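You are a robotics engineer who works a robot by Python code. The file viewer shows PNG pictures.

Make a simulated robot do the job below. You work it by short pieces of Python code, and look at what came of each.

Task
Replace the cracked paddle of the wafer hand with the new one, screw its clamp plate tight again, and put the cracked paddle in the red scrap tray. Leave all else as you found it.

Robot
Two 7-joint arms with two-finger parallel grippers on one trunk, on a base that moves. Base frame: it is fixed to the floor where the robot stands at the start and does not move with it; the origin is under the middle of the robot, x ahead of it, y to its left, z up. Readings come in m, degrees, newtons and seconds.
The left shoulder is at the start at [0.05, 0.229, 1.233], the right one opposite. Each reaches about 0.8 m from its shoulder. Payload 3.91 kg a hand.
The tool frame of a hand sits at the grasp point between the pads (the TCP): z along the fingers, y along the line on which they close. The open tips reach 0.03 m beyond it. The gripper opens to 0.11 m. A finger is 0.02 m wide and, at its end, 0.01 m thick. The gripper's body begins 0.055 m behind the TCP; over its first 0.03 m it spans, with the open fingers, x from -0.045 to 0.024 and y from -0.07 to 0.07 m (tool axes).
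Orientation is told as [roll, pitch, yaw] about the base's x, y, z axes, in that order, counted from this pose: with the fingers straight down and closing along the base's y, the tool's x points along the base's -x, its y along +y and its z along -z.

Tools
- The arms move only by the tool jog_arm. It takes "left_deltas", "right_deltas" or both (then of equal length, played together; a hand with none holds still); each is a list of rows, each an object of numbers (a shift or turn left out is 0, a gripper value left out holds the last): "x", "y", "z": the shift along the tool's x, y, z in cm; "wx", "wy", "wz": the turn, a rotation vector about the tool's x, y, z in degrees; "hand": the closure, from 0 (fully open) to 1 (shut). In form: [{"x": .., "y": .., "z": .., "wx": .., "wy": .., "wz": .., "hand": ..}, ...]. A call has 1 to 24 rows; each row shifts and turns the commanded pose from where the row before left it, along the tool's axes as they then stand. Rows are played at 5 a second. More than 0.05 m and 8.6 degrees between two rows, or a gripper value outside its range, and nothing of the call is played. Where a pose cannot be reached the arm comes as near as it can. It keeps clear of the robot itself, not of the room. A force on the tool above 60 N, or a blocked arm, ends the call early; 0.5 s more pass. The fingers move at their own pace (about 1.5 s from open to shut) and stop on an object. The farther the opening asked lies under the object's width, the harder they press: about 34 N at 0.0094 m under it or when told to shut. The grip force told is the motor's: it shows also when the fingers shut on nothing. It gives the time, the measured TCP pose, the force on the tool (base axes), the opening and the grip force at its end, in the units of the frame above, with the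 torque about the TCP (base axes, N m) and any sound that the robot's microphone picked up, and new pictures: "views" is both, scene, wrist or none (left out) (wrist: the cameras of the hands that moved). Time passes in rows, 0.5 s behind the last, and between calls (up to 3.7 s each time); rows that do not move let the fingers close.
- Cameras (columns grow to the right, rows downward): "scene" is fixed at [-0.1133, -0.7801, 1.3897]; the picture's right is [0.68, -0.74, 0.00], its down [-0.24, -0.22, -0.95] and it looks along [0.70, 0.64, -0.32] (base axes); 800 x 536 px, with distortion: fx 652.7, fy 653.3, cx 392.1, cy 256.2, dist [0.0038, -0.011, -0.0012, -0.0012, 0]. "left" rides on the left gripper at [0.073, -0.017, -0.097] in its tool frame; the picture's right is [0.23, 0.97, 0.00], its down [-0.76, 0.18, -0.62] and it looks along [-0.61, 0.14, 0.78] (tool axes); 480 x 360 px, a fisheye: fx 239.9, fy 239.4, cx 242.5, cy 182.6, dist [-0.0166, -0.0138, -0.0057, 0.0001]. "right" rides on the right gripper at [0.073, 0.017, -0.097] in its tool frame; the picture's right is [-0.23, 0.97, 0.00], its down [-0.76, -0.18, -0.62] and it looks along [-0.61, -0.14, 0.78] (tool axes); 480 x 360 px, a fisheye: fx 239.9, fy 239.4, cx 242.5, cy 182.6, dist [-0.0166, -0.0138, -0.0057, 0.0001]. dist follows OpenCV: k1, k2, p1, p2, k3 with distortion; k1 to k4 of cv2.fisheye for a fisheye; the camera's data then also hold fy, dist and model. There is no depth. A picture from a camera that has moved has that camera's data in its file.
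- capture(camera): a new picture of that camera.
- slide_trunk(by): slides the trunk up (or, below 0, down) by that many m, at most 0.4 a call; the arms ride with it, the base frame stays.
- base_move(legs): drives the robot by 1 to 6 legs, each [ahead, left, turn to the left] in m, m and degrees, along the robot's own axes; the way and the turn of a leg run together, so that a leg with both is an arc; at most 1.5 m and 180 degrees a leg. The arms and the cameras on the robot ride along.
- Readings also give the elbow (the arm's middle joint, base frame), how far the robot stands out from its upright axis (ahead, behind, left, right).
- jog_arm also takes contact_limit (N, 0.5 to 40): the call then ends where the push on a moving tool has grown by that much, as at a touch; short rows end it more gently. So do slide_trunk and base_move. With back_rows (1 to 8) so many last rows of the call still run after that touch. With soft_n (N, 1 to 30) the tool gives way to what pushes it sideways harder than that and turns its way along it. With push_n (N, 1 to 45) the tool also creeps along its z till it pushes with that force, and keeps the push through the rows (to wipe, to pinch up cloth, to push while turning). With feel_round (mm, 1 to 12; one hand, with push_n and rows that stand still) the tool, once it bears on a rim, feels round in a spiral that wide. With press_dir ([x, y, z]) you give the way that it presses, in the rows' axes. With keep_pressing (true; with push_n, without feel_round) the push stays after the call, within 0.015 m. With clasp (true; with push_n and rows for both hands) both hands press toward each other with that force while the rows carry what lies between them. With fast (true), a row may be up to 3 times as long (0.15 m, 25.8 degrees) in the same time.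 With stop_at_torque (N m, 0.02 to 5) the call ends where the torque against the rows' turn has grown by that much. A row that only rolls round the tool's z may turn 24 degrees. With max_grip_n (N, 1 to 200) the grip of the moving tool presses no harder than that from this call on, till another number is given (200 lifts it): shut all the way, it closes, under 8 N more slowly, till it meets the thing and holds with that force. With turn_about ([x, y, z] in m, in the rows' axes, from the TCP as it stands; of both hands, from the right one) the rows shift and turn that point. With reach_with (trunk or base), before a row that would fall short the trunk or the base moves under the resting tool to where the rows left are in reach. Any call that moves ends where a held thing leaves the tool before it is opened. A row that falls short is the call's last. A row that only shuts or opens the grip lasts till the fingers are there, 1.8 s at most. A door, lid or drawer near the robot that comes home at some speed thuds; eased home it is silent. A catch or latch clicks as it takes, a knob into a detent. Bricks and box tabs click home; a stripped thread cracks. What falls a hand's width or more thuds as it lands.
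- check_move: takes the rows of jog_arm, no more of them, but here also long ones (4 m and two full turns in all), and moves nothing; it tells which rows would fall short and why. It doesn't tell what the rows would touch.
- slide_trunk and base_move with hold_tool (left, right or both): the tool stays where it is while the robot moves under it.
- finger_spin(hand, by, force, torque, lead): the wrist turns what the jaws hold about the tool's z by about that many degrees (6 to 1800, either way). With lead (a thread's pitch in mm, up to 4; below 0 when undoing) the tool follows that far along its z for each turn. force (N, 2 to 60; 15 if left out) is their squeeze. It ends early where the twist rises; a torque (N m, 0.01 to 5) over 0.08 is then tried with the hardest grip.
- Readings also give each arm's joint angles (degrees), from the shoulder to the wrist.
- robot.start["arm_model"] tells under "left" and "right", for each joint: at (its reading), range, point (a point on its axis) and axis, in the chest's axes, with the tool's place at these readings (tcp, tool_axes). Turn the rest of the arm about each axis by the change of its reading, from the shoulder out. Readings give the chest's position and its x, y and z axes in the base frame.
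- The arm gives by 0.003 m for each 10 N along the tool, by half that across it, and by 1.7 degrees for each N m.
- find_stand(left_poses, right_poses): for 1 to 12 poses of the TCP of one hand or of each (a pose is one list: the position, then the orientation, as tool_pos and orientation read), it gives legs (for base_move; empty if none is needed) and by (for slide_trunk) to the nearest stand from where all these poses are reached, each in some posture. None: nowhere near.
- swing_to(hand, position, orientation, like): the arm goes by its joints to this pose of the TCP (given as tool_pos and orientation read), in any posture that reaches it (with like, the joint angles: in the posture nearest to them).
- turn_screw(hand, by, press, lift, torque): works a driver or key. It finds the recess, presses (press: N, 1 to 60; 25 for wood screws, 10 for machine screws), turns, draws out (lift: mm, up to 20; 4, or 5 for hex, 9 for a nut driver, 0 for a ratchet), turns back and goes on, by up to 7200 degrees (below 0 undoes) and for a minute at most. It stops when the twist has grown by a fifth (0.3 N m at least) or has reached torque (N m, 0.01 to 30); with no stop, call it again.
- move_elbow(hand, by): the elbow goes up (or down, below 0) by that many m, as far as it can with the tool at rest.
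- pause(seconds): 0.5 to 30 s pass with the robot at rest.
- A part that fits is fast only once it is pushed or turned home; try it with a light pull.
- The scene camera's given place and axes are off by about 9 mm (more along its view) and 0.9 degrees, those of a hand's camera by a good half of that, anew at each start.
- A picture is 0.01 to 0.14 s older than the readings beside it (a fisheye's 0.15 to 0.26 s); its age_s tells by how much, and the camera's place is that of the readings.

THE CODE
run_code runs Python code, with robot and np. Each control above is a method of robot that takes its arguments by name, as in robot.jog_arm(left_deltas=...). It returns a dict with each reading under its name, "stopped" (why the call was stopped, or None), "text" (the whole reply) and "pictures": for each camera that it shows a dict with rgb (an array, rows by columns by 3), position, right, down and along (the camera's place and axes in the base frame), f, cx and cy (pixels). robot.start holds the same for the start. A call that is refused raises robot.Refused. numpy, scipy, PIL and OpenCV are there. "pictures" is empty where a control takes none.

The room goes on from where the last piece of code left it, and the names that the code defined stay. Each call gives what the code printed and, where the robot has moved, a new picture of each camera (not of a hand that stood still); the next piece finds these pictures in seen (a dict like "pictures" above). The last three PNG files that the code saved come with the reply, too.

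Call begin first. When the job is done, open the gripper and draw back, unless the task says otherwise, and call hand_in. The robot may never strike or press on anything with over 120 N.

Request:
begin()

```text
The code runs in /workdir/runs/start0.
time_s: 0.0
left_tool_pos: [0.4151, -0.0283, 1.0389]
left_orientation: [0.1, 0.0, 0.1]
left_ft_force: [0.0, 0.4, -0.1]
left_moment: [0.01, -0.01, 0.01]
left_width: 0.1098
left_grasp_force: 0.0
left_joint angles: [107.2, 7.5, -110.4, 93.5, -73.2, 71.7, -99.7]
left_elbow: [0.3443, 0.2491, 1.3148]
right_tool_pos: [0.283, -0.3066, 1.1397]
right_orientation: [0.0, 0.0, -0.1]
right_ft_force: [-1.2, 0.5, 0.2]
right_moment: [0.02, 0.01, 0.03]
right_width: 0.1098
right_grasp_force: 0.1
right_joint angles: [-13.0, 102.1, 31.9, 136.5, -68.4, 93.9, -128.0]
right_elbow: [0.0826, -0.5286, 1.3022]
trunk travel left (down, up): [-0.453, 0.05]
robot x, y, heading: [0.0018, -0.0003, -0.0]
stands out: [0.461, 0.295, 0.31, 0.598]
chest position: [0.0002, 0.0003, 1.2334]
chest axes: [[1.0, 0.0, 0.0], [0.0, 1.0, 0.0], [0.0, 0.0, 1.0]]
at 0 s; pictures: scene, right, left
```

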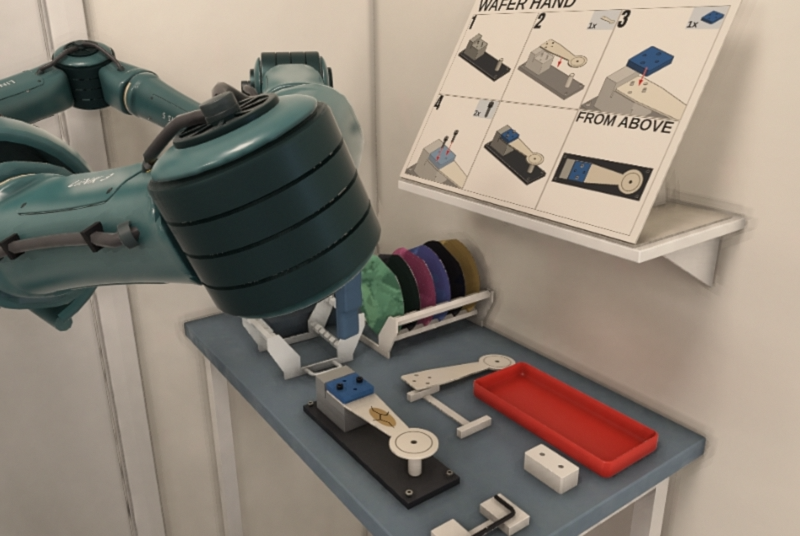

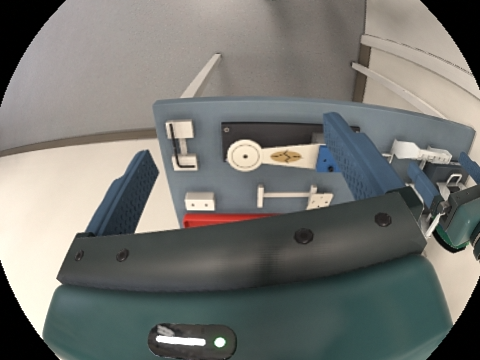

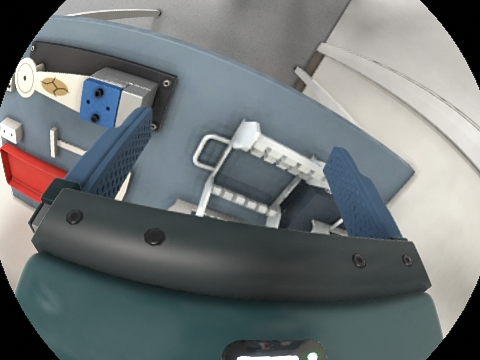

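```python
from PIL import Image
import cv2, json
print(robot.start.keys())
for k,v in robot.start.items():
    if k not in('pictures','text'): print(k, v)
P=robot.start['pictures']
for k,p in P.items():
    print(k,{a:b for a,b in p.items() if a!='rgb'})
def crop(rgb,box,s,name):
    im=Image.fromarray(rgb).crop(box)
    im=im.resize((int(im.width*s),int(im.height*s)),Image.LANCZOS); im.save(name); return name
crop(P['scene']['rgb'],(390,0,750,250),3.5,'a.png')
crop(P['scene']['rgb'],(280,320,720,536),3,'b.png')
crop(P['right']['rgb'],(140,90,380,240),5,'c.png')
```

```text
dict_keys(['stopped', 'text', 'time_s', 'left_tool_pos', 'left_orientation', 'left_ft_force', 'left_moment', 'left_width', 'left_grasp_force', 'left_joint angles', 'left_elbow', 'right_tool_pos', 'right_orientation', 'right_ft_force', 'right_moment', 'right_width', 'right_grasp_force', 'right_joint angles', 'right_elbow', 'trunk travel left (down, up)', 'robot x, y, heading', 'stands out', 'chest position', 'chest axes', 'pictures', 'arm_model'])
stopped None
time_s 0.0
left_tool_pos [0.4151, -0.0283, 1.0389]
left_orientation [0.1, 0.0, 0.1]
left_ft_force [0.0, 0.4, -0.1]
left_moment [0.01, -0.01, 0.01]
left_width 0.1098
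left_grasp_force 0.0
left_joint angles [107.2, 7.5, -110.4, 93.5, -73.2, 71.7, -99.7]
left_elbow [0.3443, 0.2491, 1.3148]
right_tool_pos [0.283, -0.3066, 1.1397]
right_orientation [0.0, 0.0, -0.1]
right_ft_force [-1.2, 0.5, 0.2]
right_moment [0.02, 0.01, 0.03]
right_width 0.1098
right_grasp_force 0.1
right_joint angles [-13.0, 102.1, 31.9, 136.5, -68.4, 93.9, -128.0]
right_elbow [0.0826, -0.5286, 1.3022]
trunk travel left (down, up) [-0.453, 0.05]
robot x, y, heading [0.0018, -0.0003, -0.0]
stands out [0.461, 0.295, 0.31, 0.598]
chest position [0.0002, 0.0003, 1.2334]
chest axes [[1.0, 0.0, 0.0], [0.0, 1.0, 0.0], [0.0, 0.0, 1.0]]
arm_model {'left': {'at': [107.25, 7.5, -110.41, 93.49, -73.19, 71.67, -99.74], 'range': [[-66.0, 170.0], [-23.0, 147.0], [-147.0, 147.0], [2.0, 144.0], [-164.0, 164.0], [-115.0, 115.0], [-172.0, 172.0]], 'point': [[0.05, 0.1646, 0.0], [0.05, 0.229, 0.0], [0.1381, 0.2411, 0.0273], [0.3479, 0.2509, 0.0852], [0.3827, 0.1625, 0.0605], [0.4157, -0.0283, -0.0036], [0.4158, -0.0283, -0.0586]], 'axis': [[0.0, -1.0, 0.0], [-0.2965, 0.0, 0.955], [-0.9469, -0.1305, -0.294], [0.2344, 0.3458, -0.9086], [-0.1621, 0.9354, 0.3142], [0.9854, 0.1705, 0.0007], [-0.0008, 0.0001, 1.0]], 'slides': [False, False, False, False, False, False, False], 'tcp': [0.4159, -0.0283, -0.1936], 'tool_axes': [[-1.0, -0.0013, -0.0008], [-0.0013, 1.0, -0.0001], [0.0008, -0.0001, -1.0]]}, 'right': {'at': [-13.0, 102.05, 31.93, 136.49, -68.43, 93.88, -127.98], 'range': [[-66.0, 170.0], [-23.0, 147.0], [-147.0, 147.0], [2.0, 144.0], [-164.0, 164.0], [-115.0, 115.0], [-172.0, 172.0]], 'point': [[0.05, -0.1646, 0.0], [0.05, -0.229, 0.0], [0.0544, -0.32, 0.0189], [0.0834, -0.53, 0.0693], [0.1568, -0.4664, 0.0832], [0.2824, -0.3062, 0.0971], [0.2824, -0.3062, 0.0421]], 'axis': [[0.0, -1.0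, 0.0], [-0.9744, 0.0, 0.225], [0.047, -0.978, 0.2034], [-0.3287, 0.1772, 0.9277], [0.6153, 0.7853, 0.068], [-0.7871, 0.6168, -0.0004], [0.0005, 0.0, -1.0]], 'slides': [False, False, False, False, False, False, False], 'tcp': [0.2824, -0.3062, -0.0929], 'tool_axes': [[-1.0, 0.0017, -0.0005], [0.0017, 1.0, 0.0], [0.0005, 0.0, -1.0]]}}
scene {'position': array([-0.1133, -0.7801,  1.3897]), 'right': array([ 0.6768, -0.7362,  0.    ]), 'down': array([-0.2388, -0.2196, -0.9459]), 'along': array([ 0.6964,  0.6402, -0.3244]), 'f': 652.7, 'cx': 392.1, 'cy': 256.2, 'fy': 653.3, 'dist': array([ 0.0038, -0.011 , -0.0012, -0.0012,  0.    ]), 'model': 'radial', 'age_s': 0.075}
right {'position': array([ 0.2102, -0.2888,  1.2371]), 'right': array([2.297e-01, 9.733e-01, 4.000e-04]), 'down': array([ 0.7602, -0.1797,  0.6243]), 'along': array([ 0.6076, -0.1431, -0.7812]), 'f': 239.9, 'cx': 242.5, 'cy': 182.6, 'fy': 239.4, 'dist': array([-0.0166, -0.0138, -0.0057,  0.0001]), 'model': 'fisheye', 'age_s': 0.23}
left {'position': array([ 0.3432, -0.0465,  1.1371]), 'right': array([-0.2299,  0.9732, -0.0014]), 'down': array([0.7599, 0.1804, 0.6245]), 'along': array([ 0.608 ,  0.1425, -0.781 ]), 'f': 239.9, 'cx': 242.5, 'cy': 182.6, 'fy': 239.4, 'dist': array([-0.0166, -0.0138, -0.0057,  0.0001]), 'model': 'fisheye', 'age_s': 0.23}
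at 0 s; pictures: a.png, b.png, c.png
```

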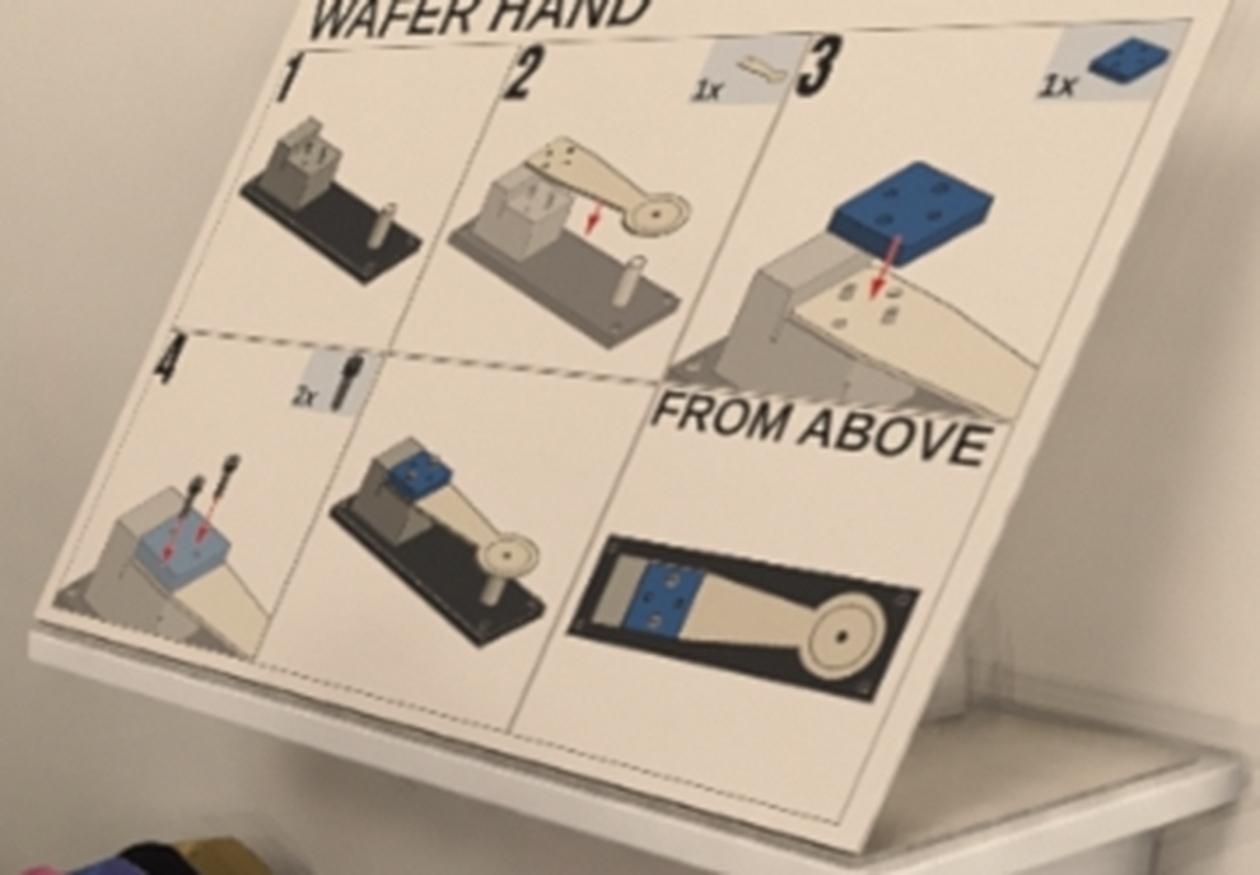

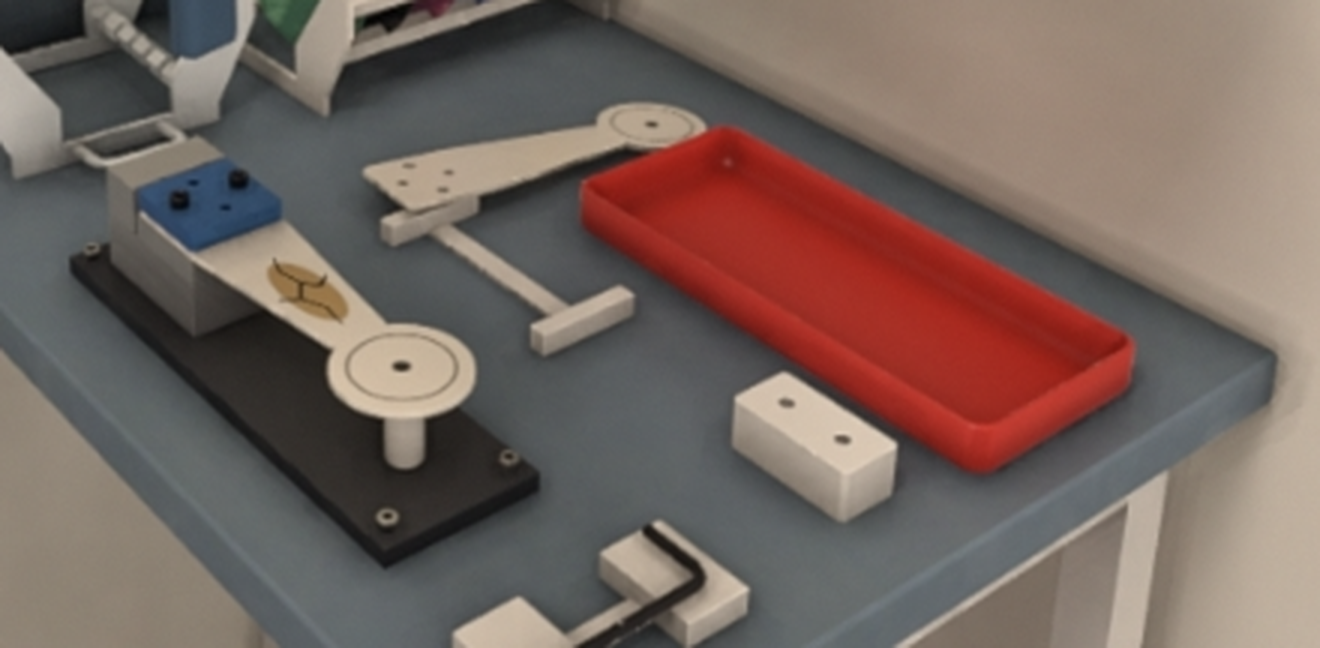

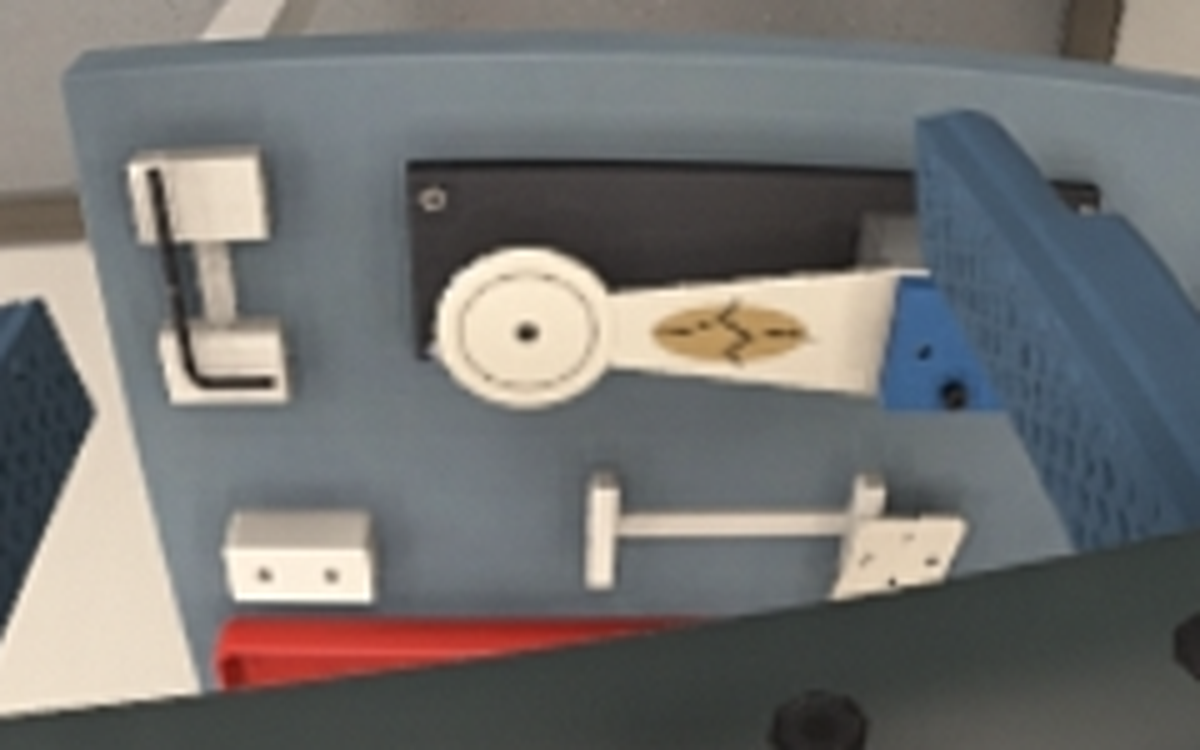

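```python
from scipy.spatial.transform import Rotation as Rot
np.set_printoptions(precision=4,suppress=True,linewidth=150)
R0=np.diag([-1.,1,-1])
def ori2R(o): return Rot.from_euler('xyz',o,degrees=True).as_matrix()@R0
def R2ori(R): return Rot.from_matrix(R@R0.T).as_euler('xyz',degrees=True)
def camR(p):
    M=np.array([p['right'],p['down'],p['along']]).T
    u,s,vt=np.linalg.svd(M); return u@vt
def camK(p): return np.array([[p['f'],0,p['cx']],[0,p.get('fy',p['f']),p['cy']],[0,0,1.]])
def ray(p,uv):
    uv=np.array(uv,float).reshape(-1,1,2)
    if p['model']=='fisheye': n=cv2.fisheye.undistortPoints(uv,camK(p),np.array(p['dist'],float))
    else: n=cv2.undistortPoints(uv,camK(p),np.array(p['dist'],float))
    n=n.reshape(-1,2); d=np.c_[n,np.ones(len(n))]@camR(p).T
    d/=np.linalg.norm(d,axis=1)[:,None]
    return d[0] if len(d)==1 else d
def proj(p,X):
    X=np.array(X,float).reshape(-1,3); c=(X-p['position'])@camR(p)
    if p['model']=='fisheye':
        r=np.hypot(c[:,0],c[:,1]); th=np.arctan2(r,c[:,2]); k=p['dist']
        td=th*(1+k[0]*th**2+k[1]*th**4+k[2]*th**6+k[3]*th**8)
        uv=np.c_[p['f']*td*c[:,0]/r+p['cx'],p['fy']*td*c[:,1]/r+p['cy']]
    else:
        uv=cv2.projectPoints(c,np.zeros(3),np.zeros(3),camK(p),np.array(p['dist'],float))[0].reshape(-1,2)
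    return uv[0] if len(uv)==1 else uv
def onz(p,uv,z):
    d=ray(p,uv); d=d.reshape(-1,3); t=(z-p['position'][2])/d[:,2]; X=p['position']+d*t[:,None]
    return X[0] if len(X)==1 else X
def tri(obs):
    A=np.zeros((3,3));b=np.zeros(3)
    for p,uv in obs:
        d=ray(p,uv);M=np.eye(3)-np.outer(d,d);A+=M;b+=M@p['position']
    X=np.linalg.solve(A,b)
    return X,[np.round(proj(p,X)-np.array(uv),1).tolist() for p,uv in obs]
S0,Rr0,L0=P['scene'],P['right'],P['left']
def fb(x,y): return (280+x/3-.5,320+y/3-.5)
def fc(x,y): return (140+x/5-.5,90+y/5-.5)
print('disc',tri([(S0,fb(401,366)),(Rr0,fc(526,333)),(L0,(27,77))]))
print('base screw',tri([(S0,fb(387,517)),(Rr0,fc(432,198)),(L0,(35,47))]))
print('hole1',tri([(S0,fb(843,439)),(Rr0,fc(264,574))]))
print('hole2',tri([(S0,fb(787,403)),(Rr0,fc(332,575))]))
print('screw far',tri([(S0,fb(239,177)),(Rr0,fc(953,396)),(L0,(95,119))]))
print('screw near',tri([(S0,fb(179,198)),(L0,(99,93))]))
print('key corner',tri([(S0,fb(700,575)),(Rr0,fc(195,378))]))
crop(L0['rgb'],(0,20,240,240),5,'a.png')
```

```text
disc (array([ 0.4162, -0.33  ,  0.9041]), [[0.5, 2.3], [2.1, -0.2], [-1.8, 0.9]])
base screw (array([ 0.3791, -0.3547,  0.8642]), [[0.2, 2.0], [1.7, -0.4], [-1.6, 0.9]])
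hole1 (array([ 0.5262, -0.4727,  0.8792]), [[-1.9, 2.5], [-0.2, 1.8]])
hole2 (array([ 0.5316, -0.4435,  0.8801]), [[-1.6, 2.1], [-0.1, 1.6]])
screw far (array([ 0.4624, -0.1901,  0.92  ]), [[1.5, 2.1], [2.8, -0.2], [-2.2, 0.1]])
screw near (array([ 0.43  , -0.1795,  0.9213]), [[-0.2, 0.2], [-0.2, 0.4]])
key corner (array([ 0.4298, -0.4666,  0.8688]), [[-1.6, 1.6], [-0.2, 1.3]])
at 0 s; pictures: a.png
```

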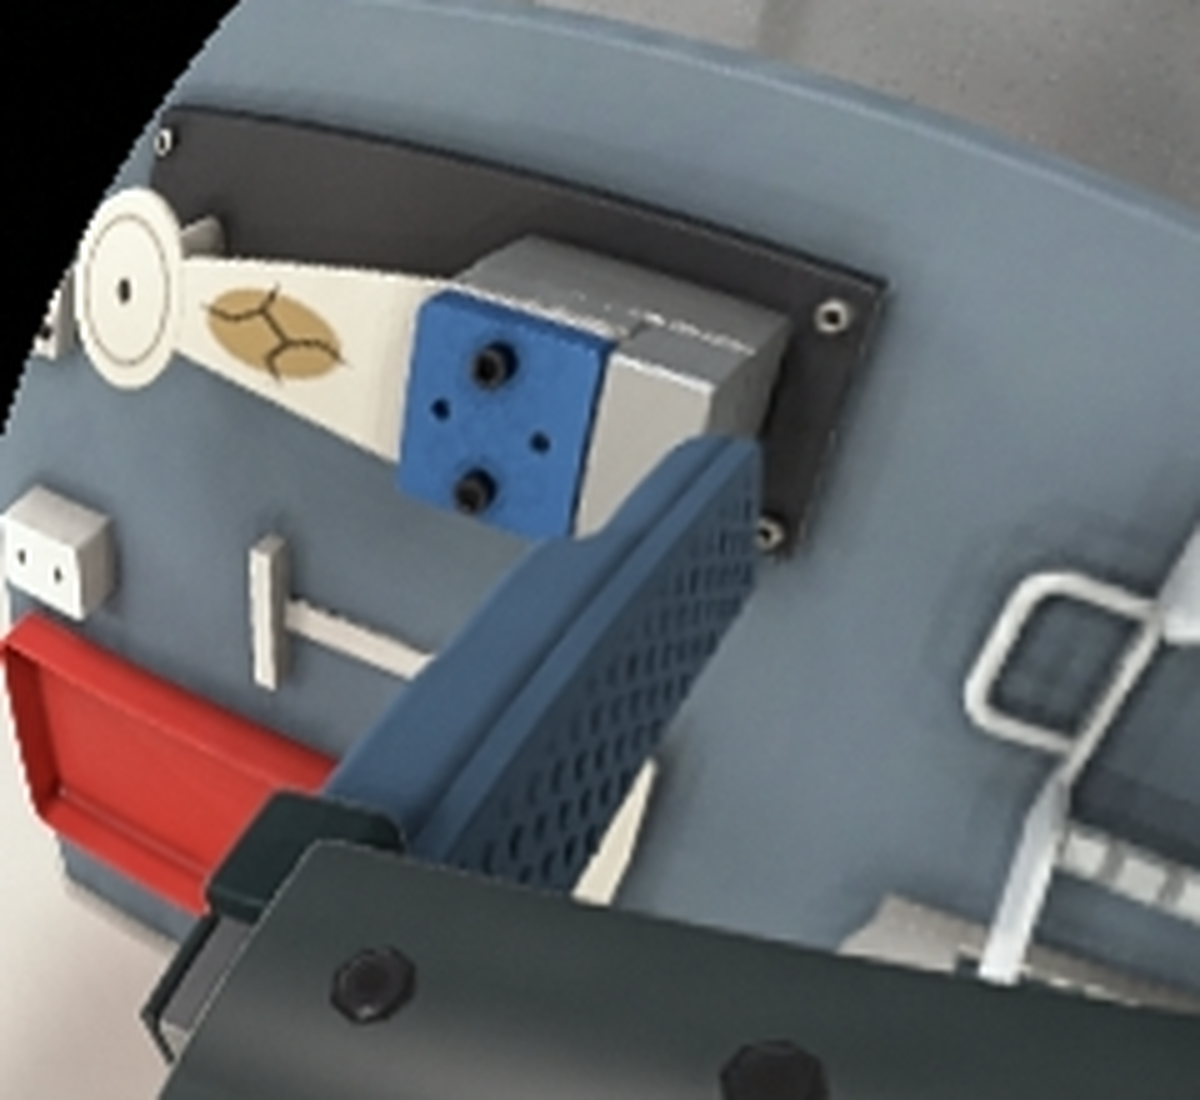

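```python
for n,uv in dict(far_right=(705,437),far_left_near=(185,322),tray1=(474,381),tray2=(521,362),tray3=(657,433),tray4=(607,463),newdisc=(497,361),newroot1=(402,377),newroot2=(416,389)).items():
    print(n,onz(S0,uv,0.85),onz(S0,uv,0.87))
def onx(p,uv,x):
    d=ray(p,uv);return p['position']+d*(x-p['position'][0])/d[0]
for x in (0.68,0.72,0.75): print(x,onx(S0,(745,218),x),onx(S0,(712,285),x))
print(onz(S0,(638,252),1.12),onz(S0,(399,181),1.12),onz(S0,(745,218),1.12))
print(onz(S0,(638,252),1.15),onz(S0,(399,181),1.15),onz(S0,(745,218),1.15))

last=dict(robot.start)
def upd(r):
    global last
    for k,v in r.items():
        last[k]=v
    return r
def pose(h): return np.array(last[h+'_tool_pos'],float),ori2R(last[h+'_orientation'])
def rows_between(p0,Ra,p1,Rb,step=0.03,astep=7,n=None):
    dp=np.array(p1)-p0; rv=Rot.from_matrix(Ra.T@Rb).as_rotvec()
    if n is None: n=max(1,int(np.ceil(max(np.linalg.norm(dp)/step,np.degrees(np.linalg.norm(rv))/astep))))
    rows=[];R=Ra.copy();dR=Rot.from_rotvec(rv/n).as_matrix()
    for i in range(n):
        s=R.T@dp/n*100;w=np.degrees(rv/n)
        rows.append(dict(x=float(s[0]),y=float(s[1]),z=float(s[2]),wx=float(w[0]),wy=float(w[1]),wz=float(w[2])));R=R@dR
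    return rows
def st(h,r=None):
    r=r or last
    print(h,'t',r.get('time_s'),'pos',r[h+'_tool_pos'],'ori',r[h+'_orientation'],'F',r[h+'_ft_force'],'M',r[h+'_moment'],'w',r[h+'_width'],'g',r[h+'_grasp_force'],'stop',r.get('stopped'))
def jog(h,rows,**k):
    r=None
    for i in range(0,len(rows),24):
        r=upd(robot.jog_arm(**{h+'_deltas':rows[i:i+24]},**k))
        if r['stopped']: break
    return r
def move(h,p=None,ori=None,R=None,step=0.03,astep=7,quiet=False,**k):
    p0,Ra=pose(h)
    Rb=R if R is not None else (ori2R(ori) if ori is not None else Ra)
    p=p0 if p is None else np.array(p,float)
    r=jog(h,rows_between(p0,Ra,p,Rb,step,astep),**k)
    if not quiet: st(h)
    return r
def check(h,p,ori=None,R=None):
    p0,Ra=pose(h)
    Rb=R if R is not None else (ori2R(ori) if ori is not None else Ra)
    rows=rows_between(p0,Ra,np.array(p,float),Rb,n=12)
    return robot.check_move(**{h+'_deltas':rows})['text']
shots={}
def cap(c,name=None):
    r=robot.capture(camera=c); p=r['pictures'][c]
    p=dict(p)
    if c!='scene': p['tcp'],p['R']=pose(c)
    if name: shots[name]=p
    return p
print(check('right',[0.42,-0.33,1.05],[0,0,0]))
r=robot.capture(camera='right');print(r.keys(),r['text'])
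```

```text
far_right [ 0.7651 -0.5728  0.85  ] [ 0.7325 -0.5805  0.87  ]
far_left_near [0.4754 0.3146 0.85  ] [0.4536 0.274  0.87  ]
tray1 [ 0.6726 -0.2399  0.85  ] [ 0.6434 -0.2599  0.87  ]
tray2 [ 0.7807 -0.2616  0.85  ] [ 0.7476 -0.2808  0.87  ]
tray3 [ 0.7291 -0.5189  0.85  ] [ 0.6978 -0.5286  0.87  ]
tray4 [ 0.6161 -0.4969  0.85  ] [ 0.5891 -0.5074  0.87  ]
newdisc [ 0.7557 -0.2289  0.85  ] [ 0.7235 -0.2493  0.87  ]
newroot1 [ 0.6026 -0.1443  0.85  ] [ 0.5761 -0.1679  0.87  ]
newroot2 [ 0.5891 -0.1864  0.85  ] [ 0.5631 -0.2084  0.87  ]
0.68 [ 0.68   -0.5928  1.1913] [ 0.68   -0.5705  1.1042]
0.72 [ 0.72   -0.5833  1.1812] [ 0.72   -0.5599  1.0898]
0.75 [ 0.75   -0.5763  1.1737] [ 0.75  -0.552  1.079]
[ 0.6938 -0.4719  1.12  ] [0.8013 0.0427 1.12  ] [ 0.9648 -0.5255  1.12  ]
[ 0.6041 -0.5062  1.15  ] [ 0.6995 -0.0488  1.15  ] [ 0.8449 -0.5538  1.15  ]
every row is in reach
dict_keys(['stopped', 'text', 'taken', 'pictures']) taken
at 0 s; pictures: scene
```

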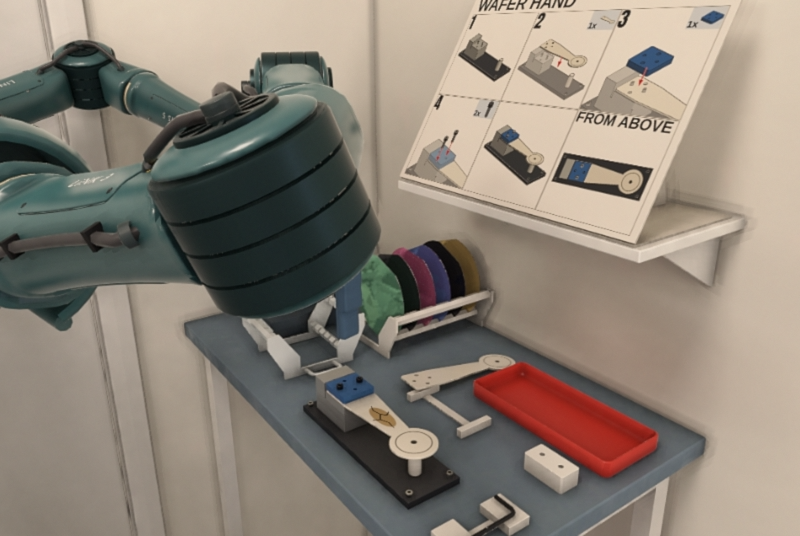

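```python
for uv in [(305,68),(330,30),(350,5)]: print(onz(L0,uv,0.0))
for uv in [(359,60),(362,20)]: print(onz(Rr0,uv,0.0))
for uv in [(10,140),(140,131)]: print('back',onz(Rr0,uv,0.0))
print('corner L',onz(L0,(413,172),0.85),'corner R',onz(Rr0,(153,105),0.85),onz(Rr0,(474,129),0.85))
crop(L0['rgb'],(160,0,480,260),3.5,'a.png')
crop(Rr0['rgb'],(300,0,480,260),4,'b.png')
```

```text
[0.4787 0.2895 0.    ]
[0.2493 0.3474 0.    ]
[0.0757 0.405  0.    ]
[0.4904 0.2922 0.    ]
[0.257  0.3411 0.    ]
back [ 0.2214 -2.4209  0.    ]
back [ 0.6395 -1.0275  0.    ]
corner L [0.4714 0.3007 0.85  ] corner R [ 0.3041 -0.473   0.85  ] [0.4747 0.2865 0.85  ]
at 0 s; pictures: a.png, b.png
```

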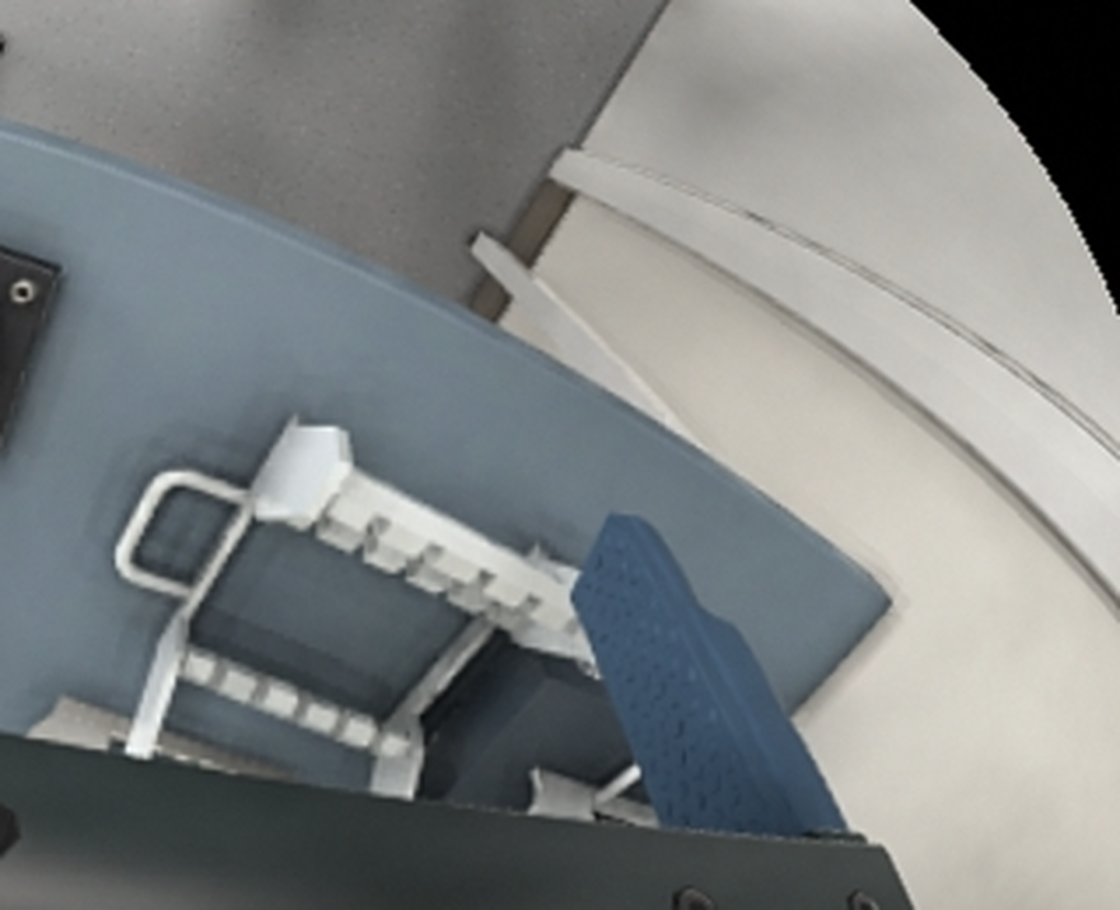

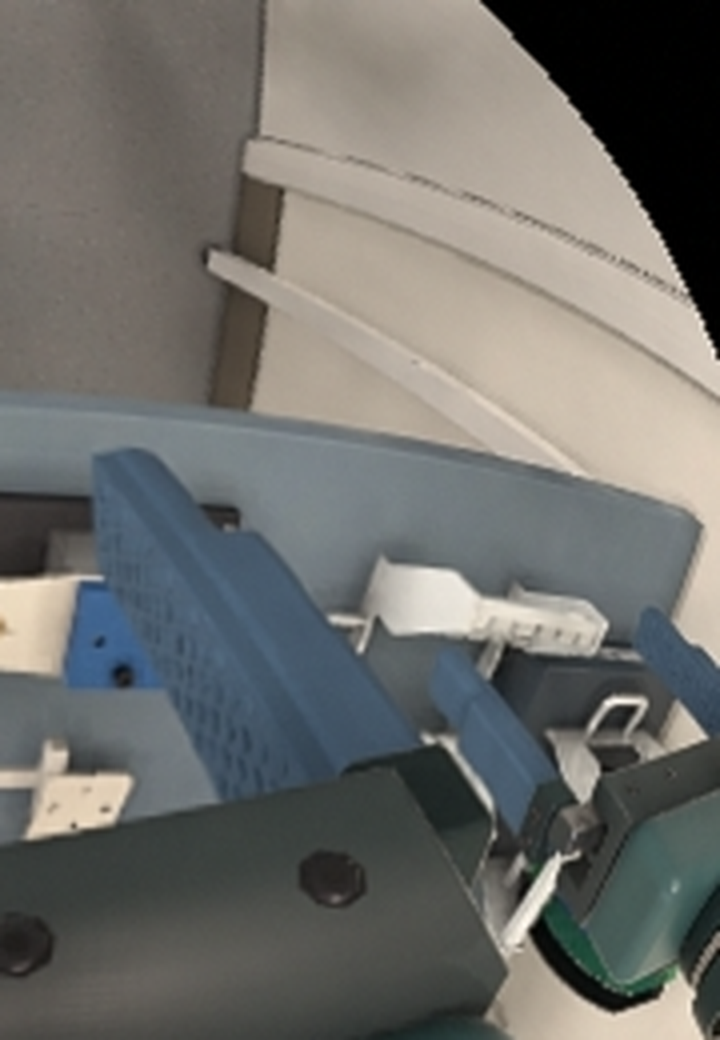

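```python
move('right',[0.283,-0.33,1.14],[0,0,-100])
print(last['right_joint angles'],last['right_elbow'])
```

```text
right t 3.4 pos [0.2819, -0.3295, 1.1389] ori [0.1, 0.2, -100.1] F [1.2, -0.3, 0.1] M [0.04, -0.01, 0.03] w 0.1098 g 0.1 stop None
[-4.4, 95.9, 24.3, 134.9, -71.4, 99.5, -31.9] [0.073, -0.5366, 1.2737]
at 3 s; pictures: scene, right
```

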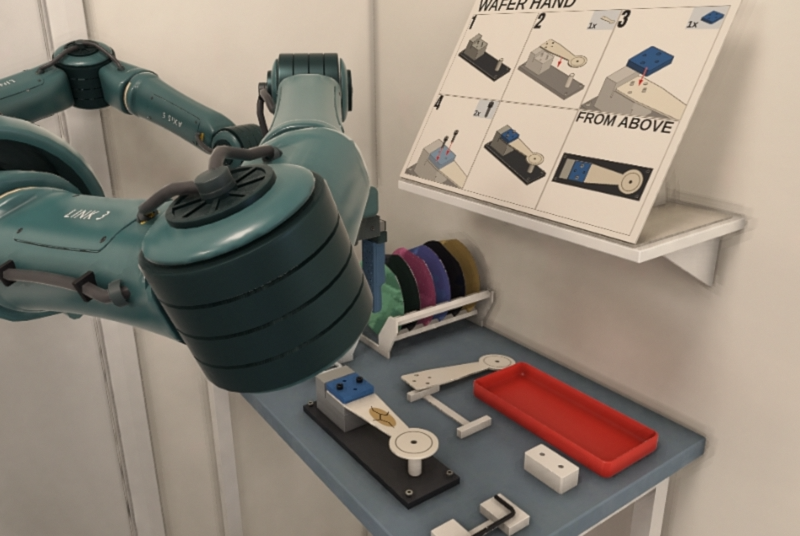

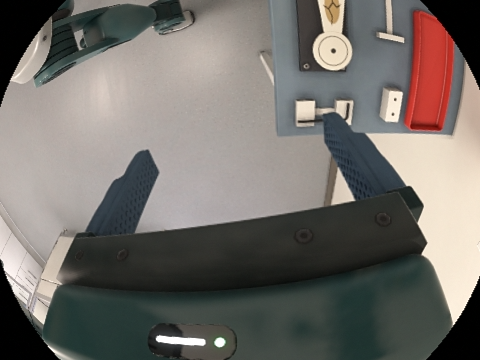

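```python
shots['r1']=dict(seen['right']); shots['r1']['tcp'],shots['r1']['R']=pose('right')
r=upd(robot.slide_trunk(by=0.04)); print(r['stopped'])
r=upd(robot.base_move(legs=[[-0.033,-0.146,0]])); print(r['text'])
```

```text
None
time_s: 6.5
left_tool_pos: [0.3835, -0.1734, 1.0796]
left_orientation: [0.1, 0.0, 0.0]
left_ft_force: [-0.4, 0.0, -0.3]
left_moment: [-0.01, 0.0, 0.03]
left_width: 0.1098
left_grasp_force: 0.0
left_joint angles: [107.3, 7.5, -110.3, 93.5, -73.2, 71.8, -99.7]
left_elbow: [0.3149, 0.1061, 1.3591]
right_tool_pos: [0.2498, -0.4742, 1.18]
right_orientation: [0.1, 0.2, -100.0]
right_ft_force: [-0.2, 0.1, -0.1]
right_moment: [0.02, 0.0, -0.04]
right_width: 0.1098
right_grasp_force: 0.0
right_joint angles: [-3.6, 96.3, 24.0, 134.9, -70.9, 99.4, -32.1]
right_elbow: [0.0397, -0.6816, 1.3116]
trunk travel left (down, up): [-0.493, 0.01]
robot x, y, heading: [-0.0278, -0.141, -0.2]
stands out: [0.461, 0.295, 0.31, 0.602]
chest position: [-0.0326, -0.1444, 1.2714]
chest axes: [[1.0, -0.0014, -0.0001], [0.0014, 1.0, -0.0005], [0.0001, 0.0005, 1.0]]
at 6 s; pictures: scene, right, left
```

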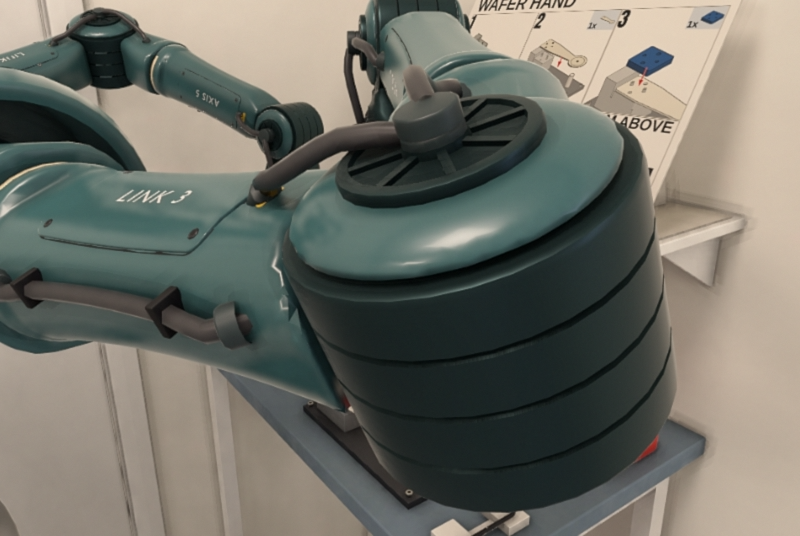

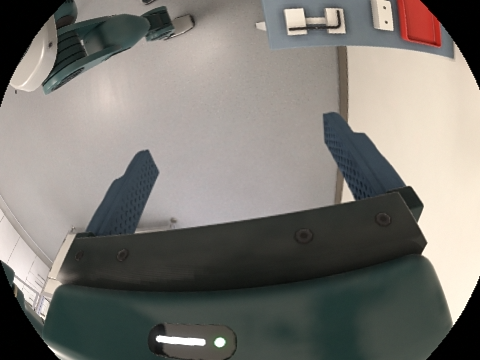

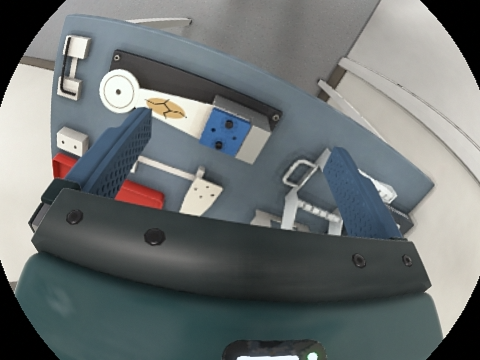

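```python
TA=-12.7
def Rz(a): return Rot.from_euler('z',a,degrees=True).as_matrix()
def T(n,u,z): return Rz(TA)@np.array([n,u,z])
def Ti(X): return np.array(X)@Rz(TA)
r=upd(robot.slide_trunk(by=-0.04))
def look(h,name,p,ori=None,R=None,**k):
    r=move(h,p,ori,R,**k)
    upd(robot.pause(seconds=0.5))
    cap(h,name); return r
def sheet(names,fn,s=1.5,cols=2,box=None):
    ims=[Image.fromarray(shots[n]['rgb']) for n in names]
    if box: ims=[i.crop(box) for i in ims]
    w,h=int(ims[0].width*s),int(ims[0].height*s)
    rows=(len(ims)+cols-1)//cols
    o=Image.new('RGB',(w*cols,h*rows))
    for i,im in enumerate(ims): o.paste(im.resize((w,h),Image.LANCZOS),((i%cols)*w,(i//cols)*h))
    o.save(fn)
look('left','l1',T(0.47,-0.085,1.0),[0,0,TA])
look('left','l2',T(0.53,-0.085,0.985),[0,0,TA])
look('left','l3',T(0.58,-0.11,0.985),[0,0,TA])
print(last['left_joint angles'],last['left_elbow'])
sheet(['l1','l2','l3'],'a.png',1.6)
```

```text
left t 8.6 pos [0.4387, -0.1878, 0.9996] ori [-0.2, 0.3, -12.8] F [0.6, -0.7, -1.0] M [-0.04, -0.02, -0.02] w 0.1098 g 0.0 stop None
left t 10.2 pos [0.4989, -0.1972, 0.9856] ori [0.1, 0.0, -12.7] F [-0.7, 0.4, 0.4] M [0.01, 0.01, 0.0] w 0.1098 g 0.0 stop None
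left t 11.8 pos [0.5359, -0.2293, 0.9847] ori [-0.1, 0.1, -12.7] F [0.2, 0.3, -0.8] M [0.0, 0.05, 0.01] w 0.1098 g 0.1 stop None
[85.3, -24.1, -101.1, 14.3, -82.2, 83.7, -154.3] [0.2935, -0.0621, 1.2034]
at 12 s; pictures: scene, right, left, a.png
```

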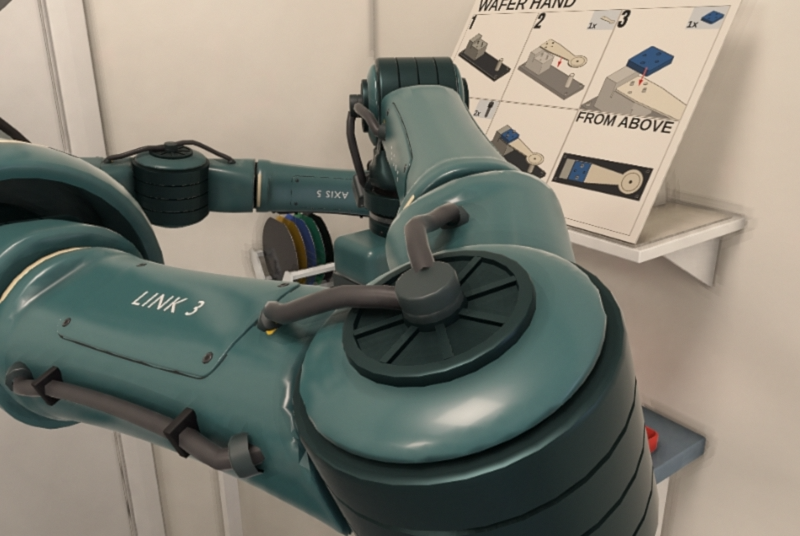

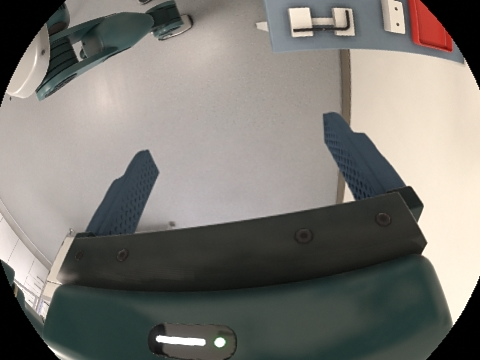

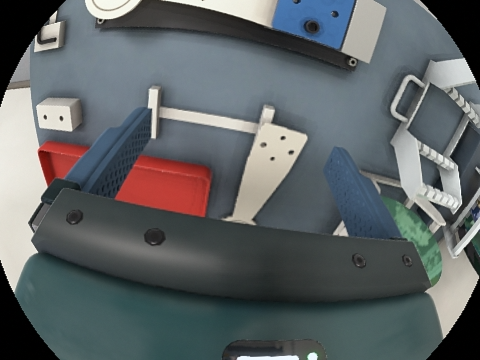

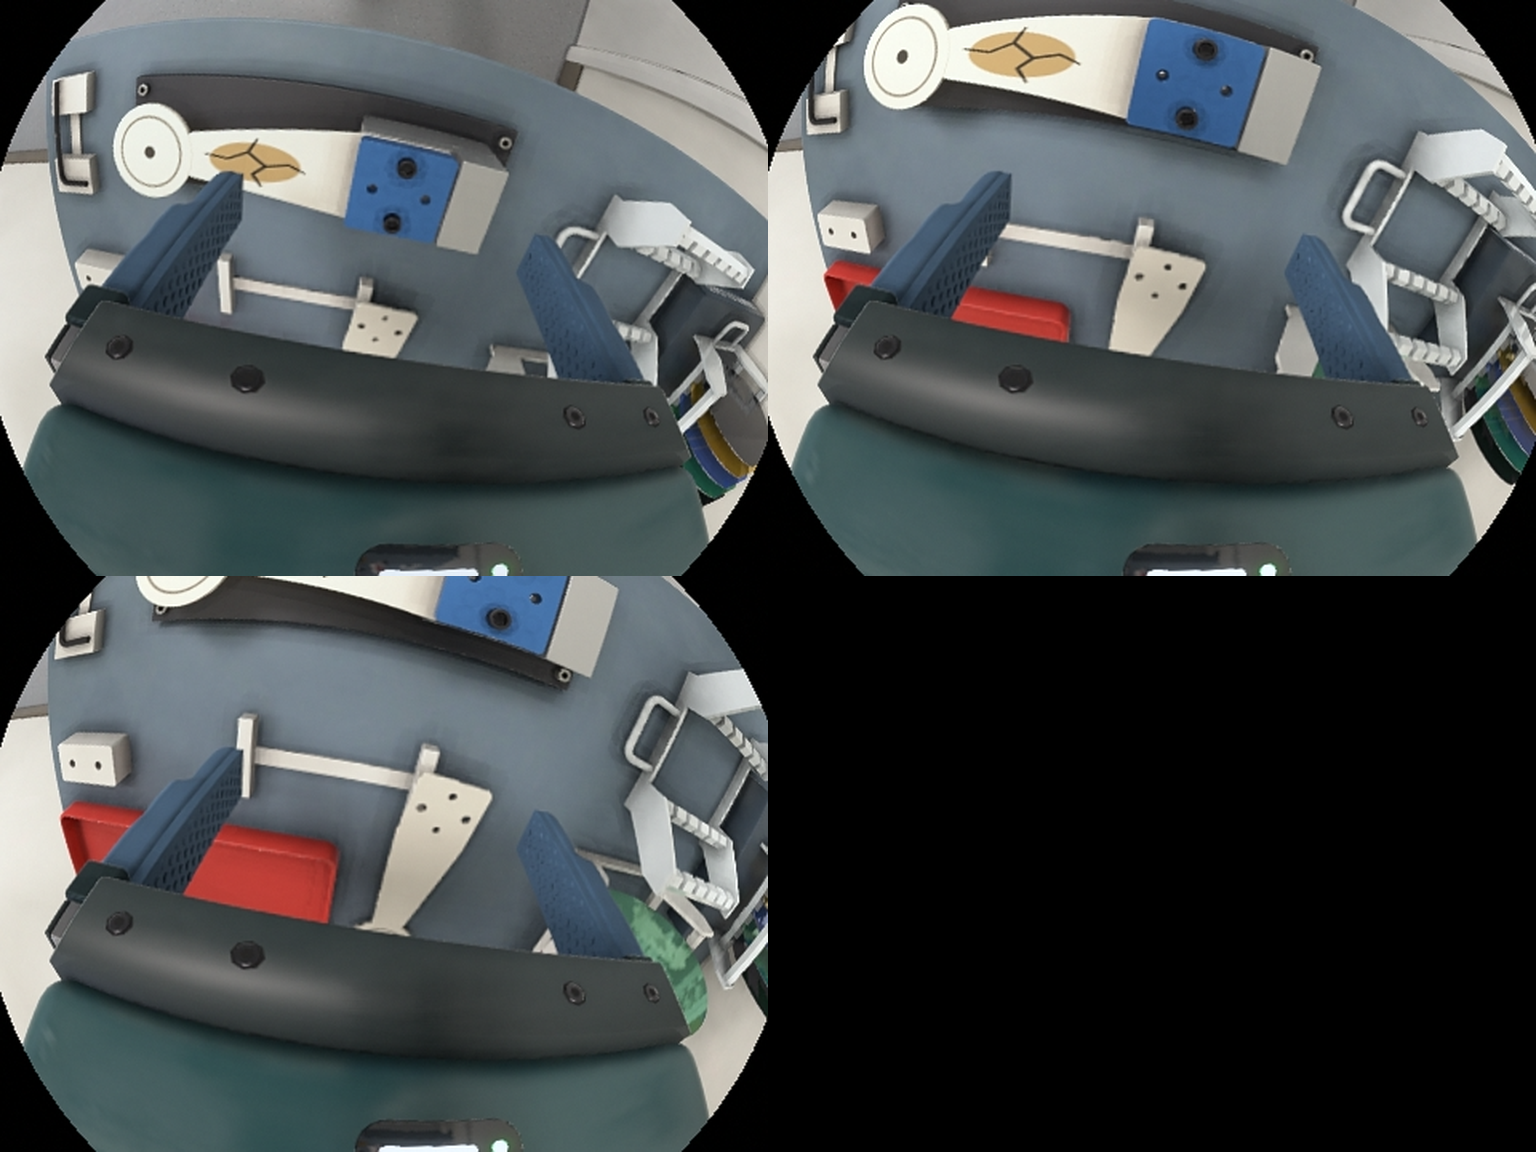

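```python
move('left',T(0.44,-0.03,1.05),[0,0,TA])
print(last['left_joint angles'],last['left_elbow'],last['chest position'])
p=shots['r1']
for uv in [(193,18),(190,10),(160,33)]: print('wheel',onz(p,uv,0.0),onz(p,uv,0.08))
print('leg',onz(p,(262,53),0.0),Ti(onz(p,(262,53),0.0)))
crop(p['rgb'],(0,0,300,120),4,'a.png')
```

```text
left t 14.2 pos [0.4226, -0.125, 1.0493] ori [0.0, 0.1, -12.6] F [-0.1, -0.4, -0.2] M [-0.03, -0.01, 0.02] w 0.1098 g 0.0 stop None
[98.4, 16.8, -99.3, 91.0, -82.0, 83.1, -119.5] [0.3196, 0.1539, 1.2738] [-0.0322, -0.1454, 1.2317]
wheel [ 0.1083 -0.1224  0.    ] [ 0.1216 -0.1314  0.08  ]
wheel [ 0.1139 -0.0747  0.    ] [ 0.1268 -0.0867  0.08  ]
wheel [-0.0763 -0.1081  0.    ] [-0.0512 -0.118   0.08  ]
leg [ 0.3404 -0.4389  0.    ] [ 0.4286 -0.3534  0.    ]
at 14 s; pictures: scene, left, a.png
```

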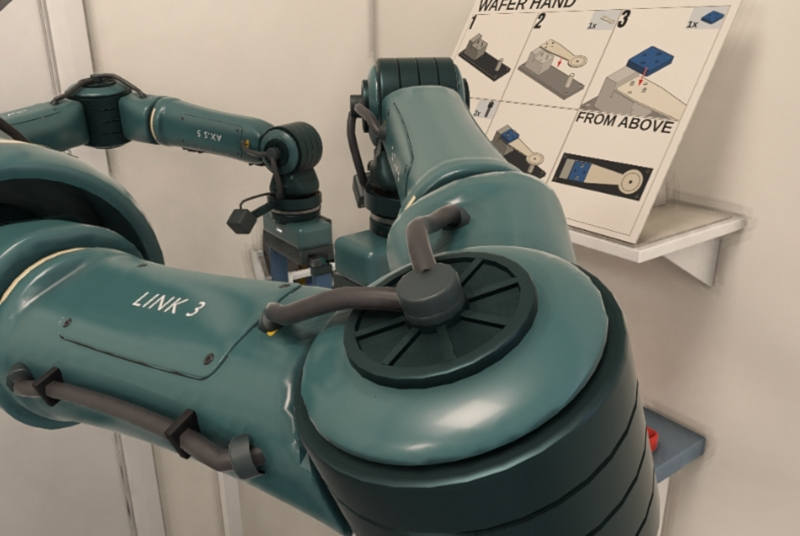

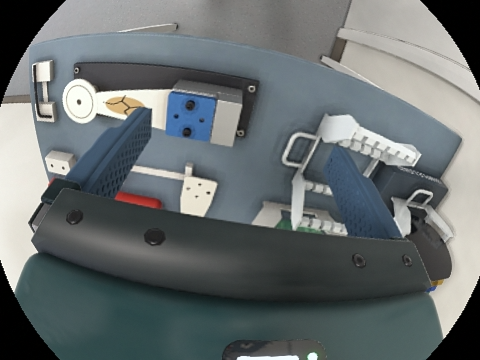

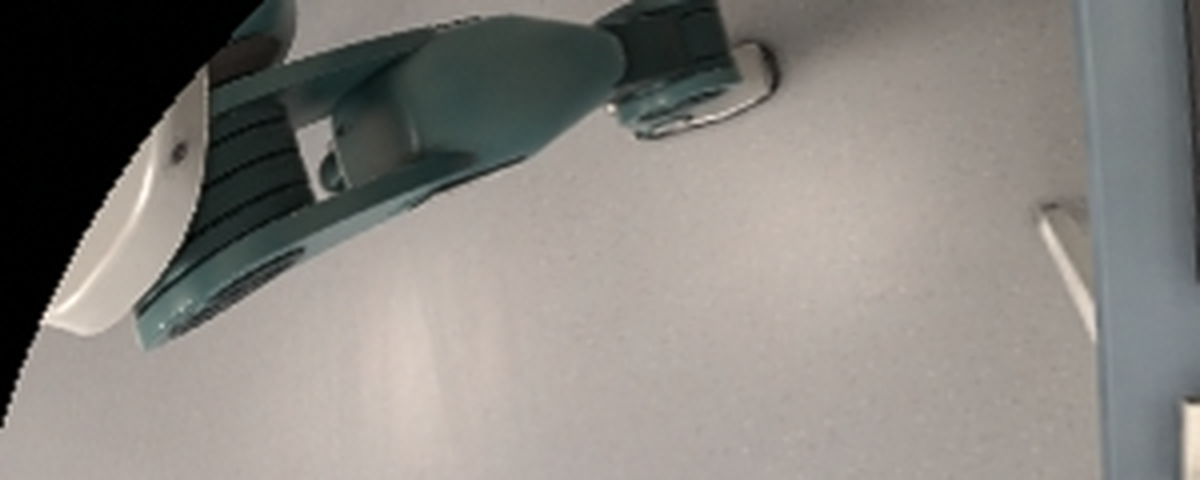

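```python
move('left',T(0.38,-0.03,1.08),[0,0,TA])
r=upd(robot.base_move(legs=[[0.088,-0.02,0]])); print(r['text'])
look('right','k1',T(0.47,-0.35,1.0),[0,0,TA])
print(last['right_joint angles'],last['right_elbow'],last['chest position'])
```

```text
left t 15.2 pos [0.364, -0.1129, 1.0793] ori [0.1, -0.1, -12.6] F [0.6, 0.4, 0.0] M [0.03, 0.02, -0.02] w 0.1098 g 0.0 stop None
time_s: 16.8
left_tool_pos: [0.4512, -0.1316, 1.0793]
left_orientation: [0.0, -0.1, -12.8]
left_ft_force: [0.7, 0.2, -0.4]
left_moment: [0.01, -0.05, -0.01]
left_width: 0.1098
left_grasp_force: 0.0
left_joint angles: [102.2, 22.0, -96.7, 105.9, -79.7, 85.0, -110.0]
left_elbow: [0.3918, 0.1619, 1.2923]
right_tool_pos: [0.3358, -0.494, 1.1404]
right_orientation: [0.2, 0.2, -100.0]
right_ft_force: [0.0, -0.4, 0.5]
right_moment: [-0.02, 0.01, 0.0]
right_width: 0.1098
right_grasp_force: 0.2
right_joint angles: [-3.9, 96.3, 24.4, 134.8, -70.8, 99.6, -32.1]
right_elbow: [0.1242, -0.7027, 1.2736]
trunk travel left (down, up): [-0.452, 0.051]
robot x, y, heading: [0.0549, -0.1637, -0.1]
stands out: [0.444, 0.295, 0.383, 0.602]
chest position: [0.0548, -0.1622, 1.2316]
chest axes: [[1.0, -0.0015, 0.0004], [0.0015, 1.0, -0.0001], [-0.0004, 0.0001, 1.0]]
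right t 19.8 pos [0.3853, -0.4447, 1.0009] ori [0.2, 0.2, -12.4] F [-0.3, -0.7, -0.2] M [-0.01, 0.01, -0.01] w 0.1098 g 0.1 stop None
[-43.8, 119.3, 27.4, 131.6, -86.7, 61.3, -109.4] [0.226, -0.6589, 1.3365] [0.0553, -0.164, 1.2308]
at 20 s; pictures: scene, right, left
```

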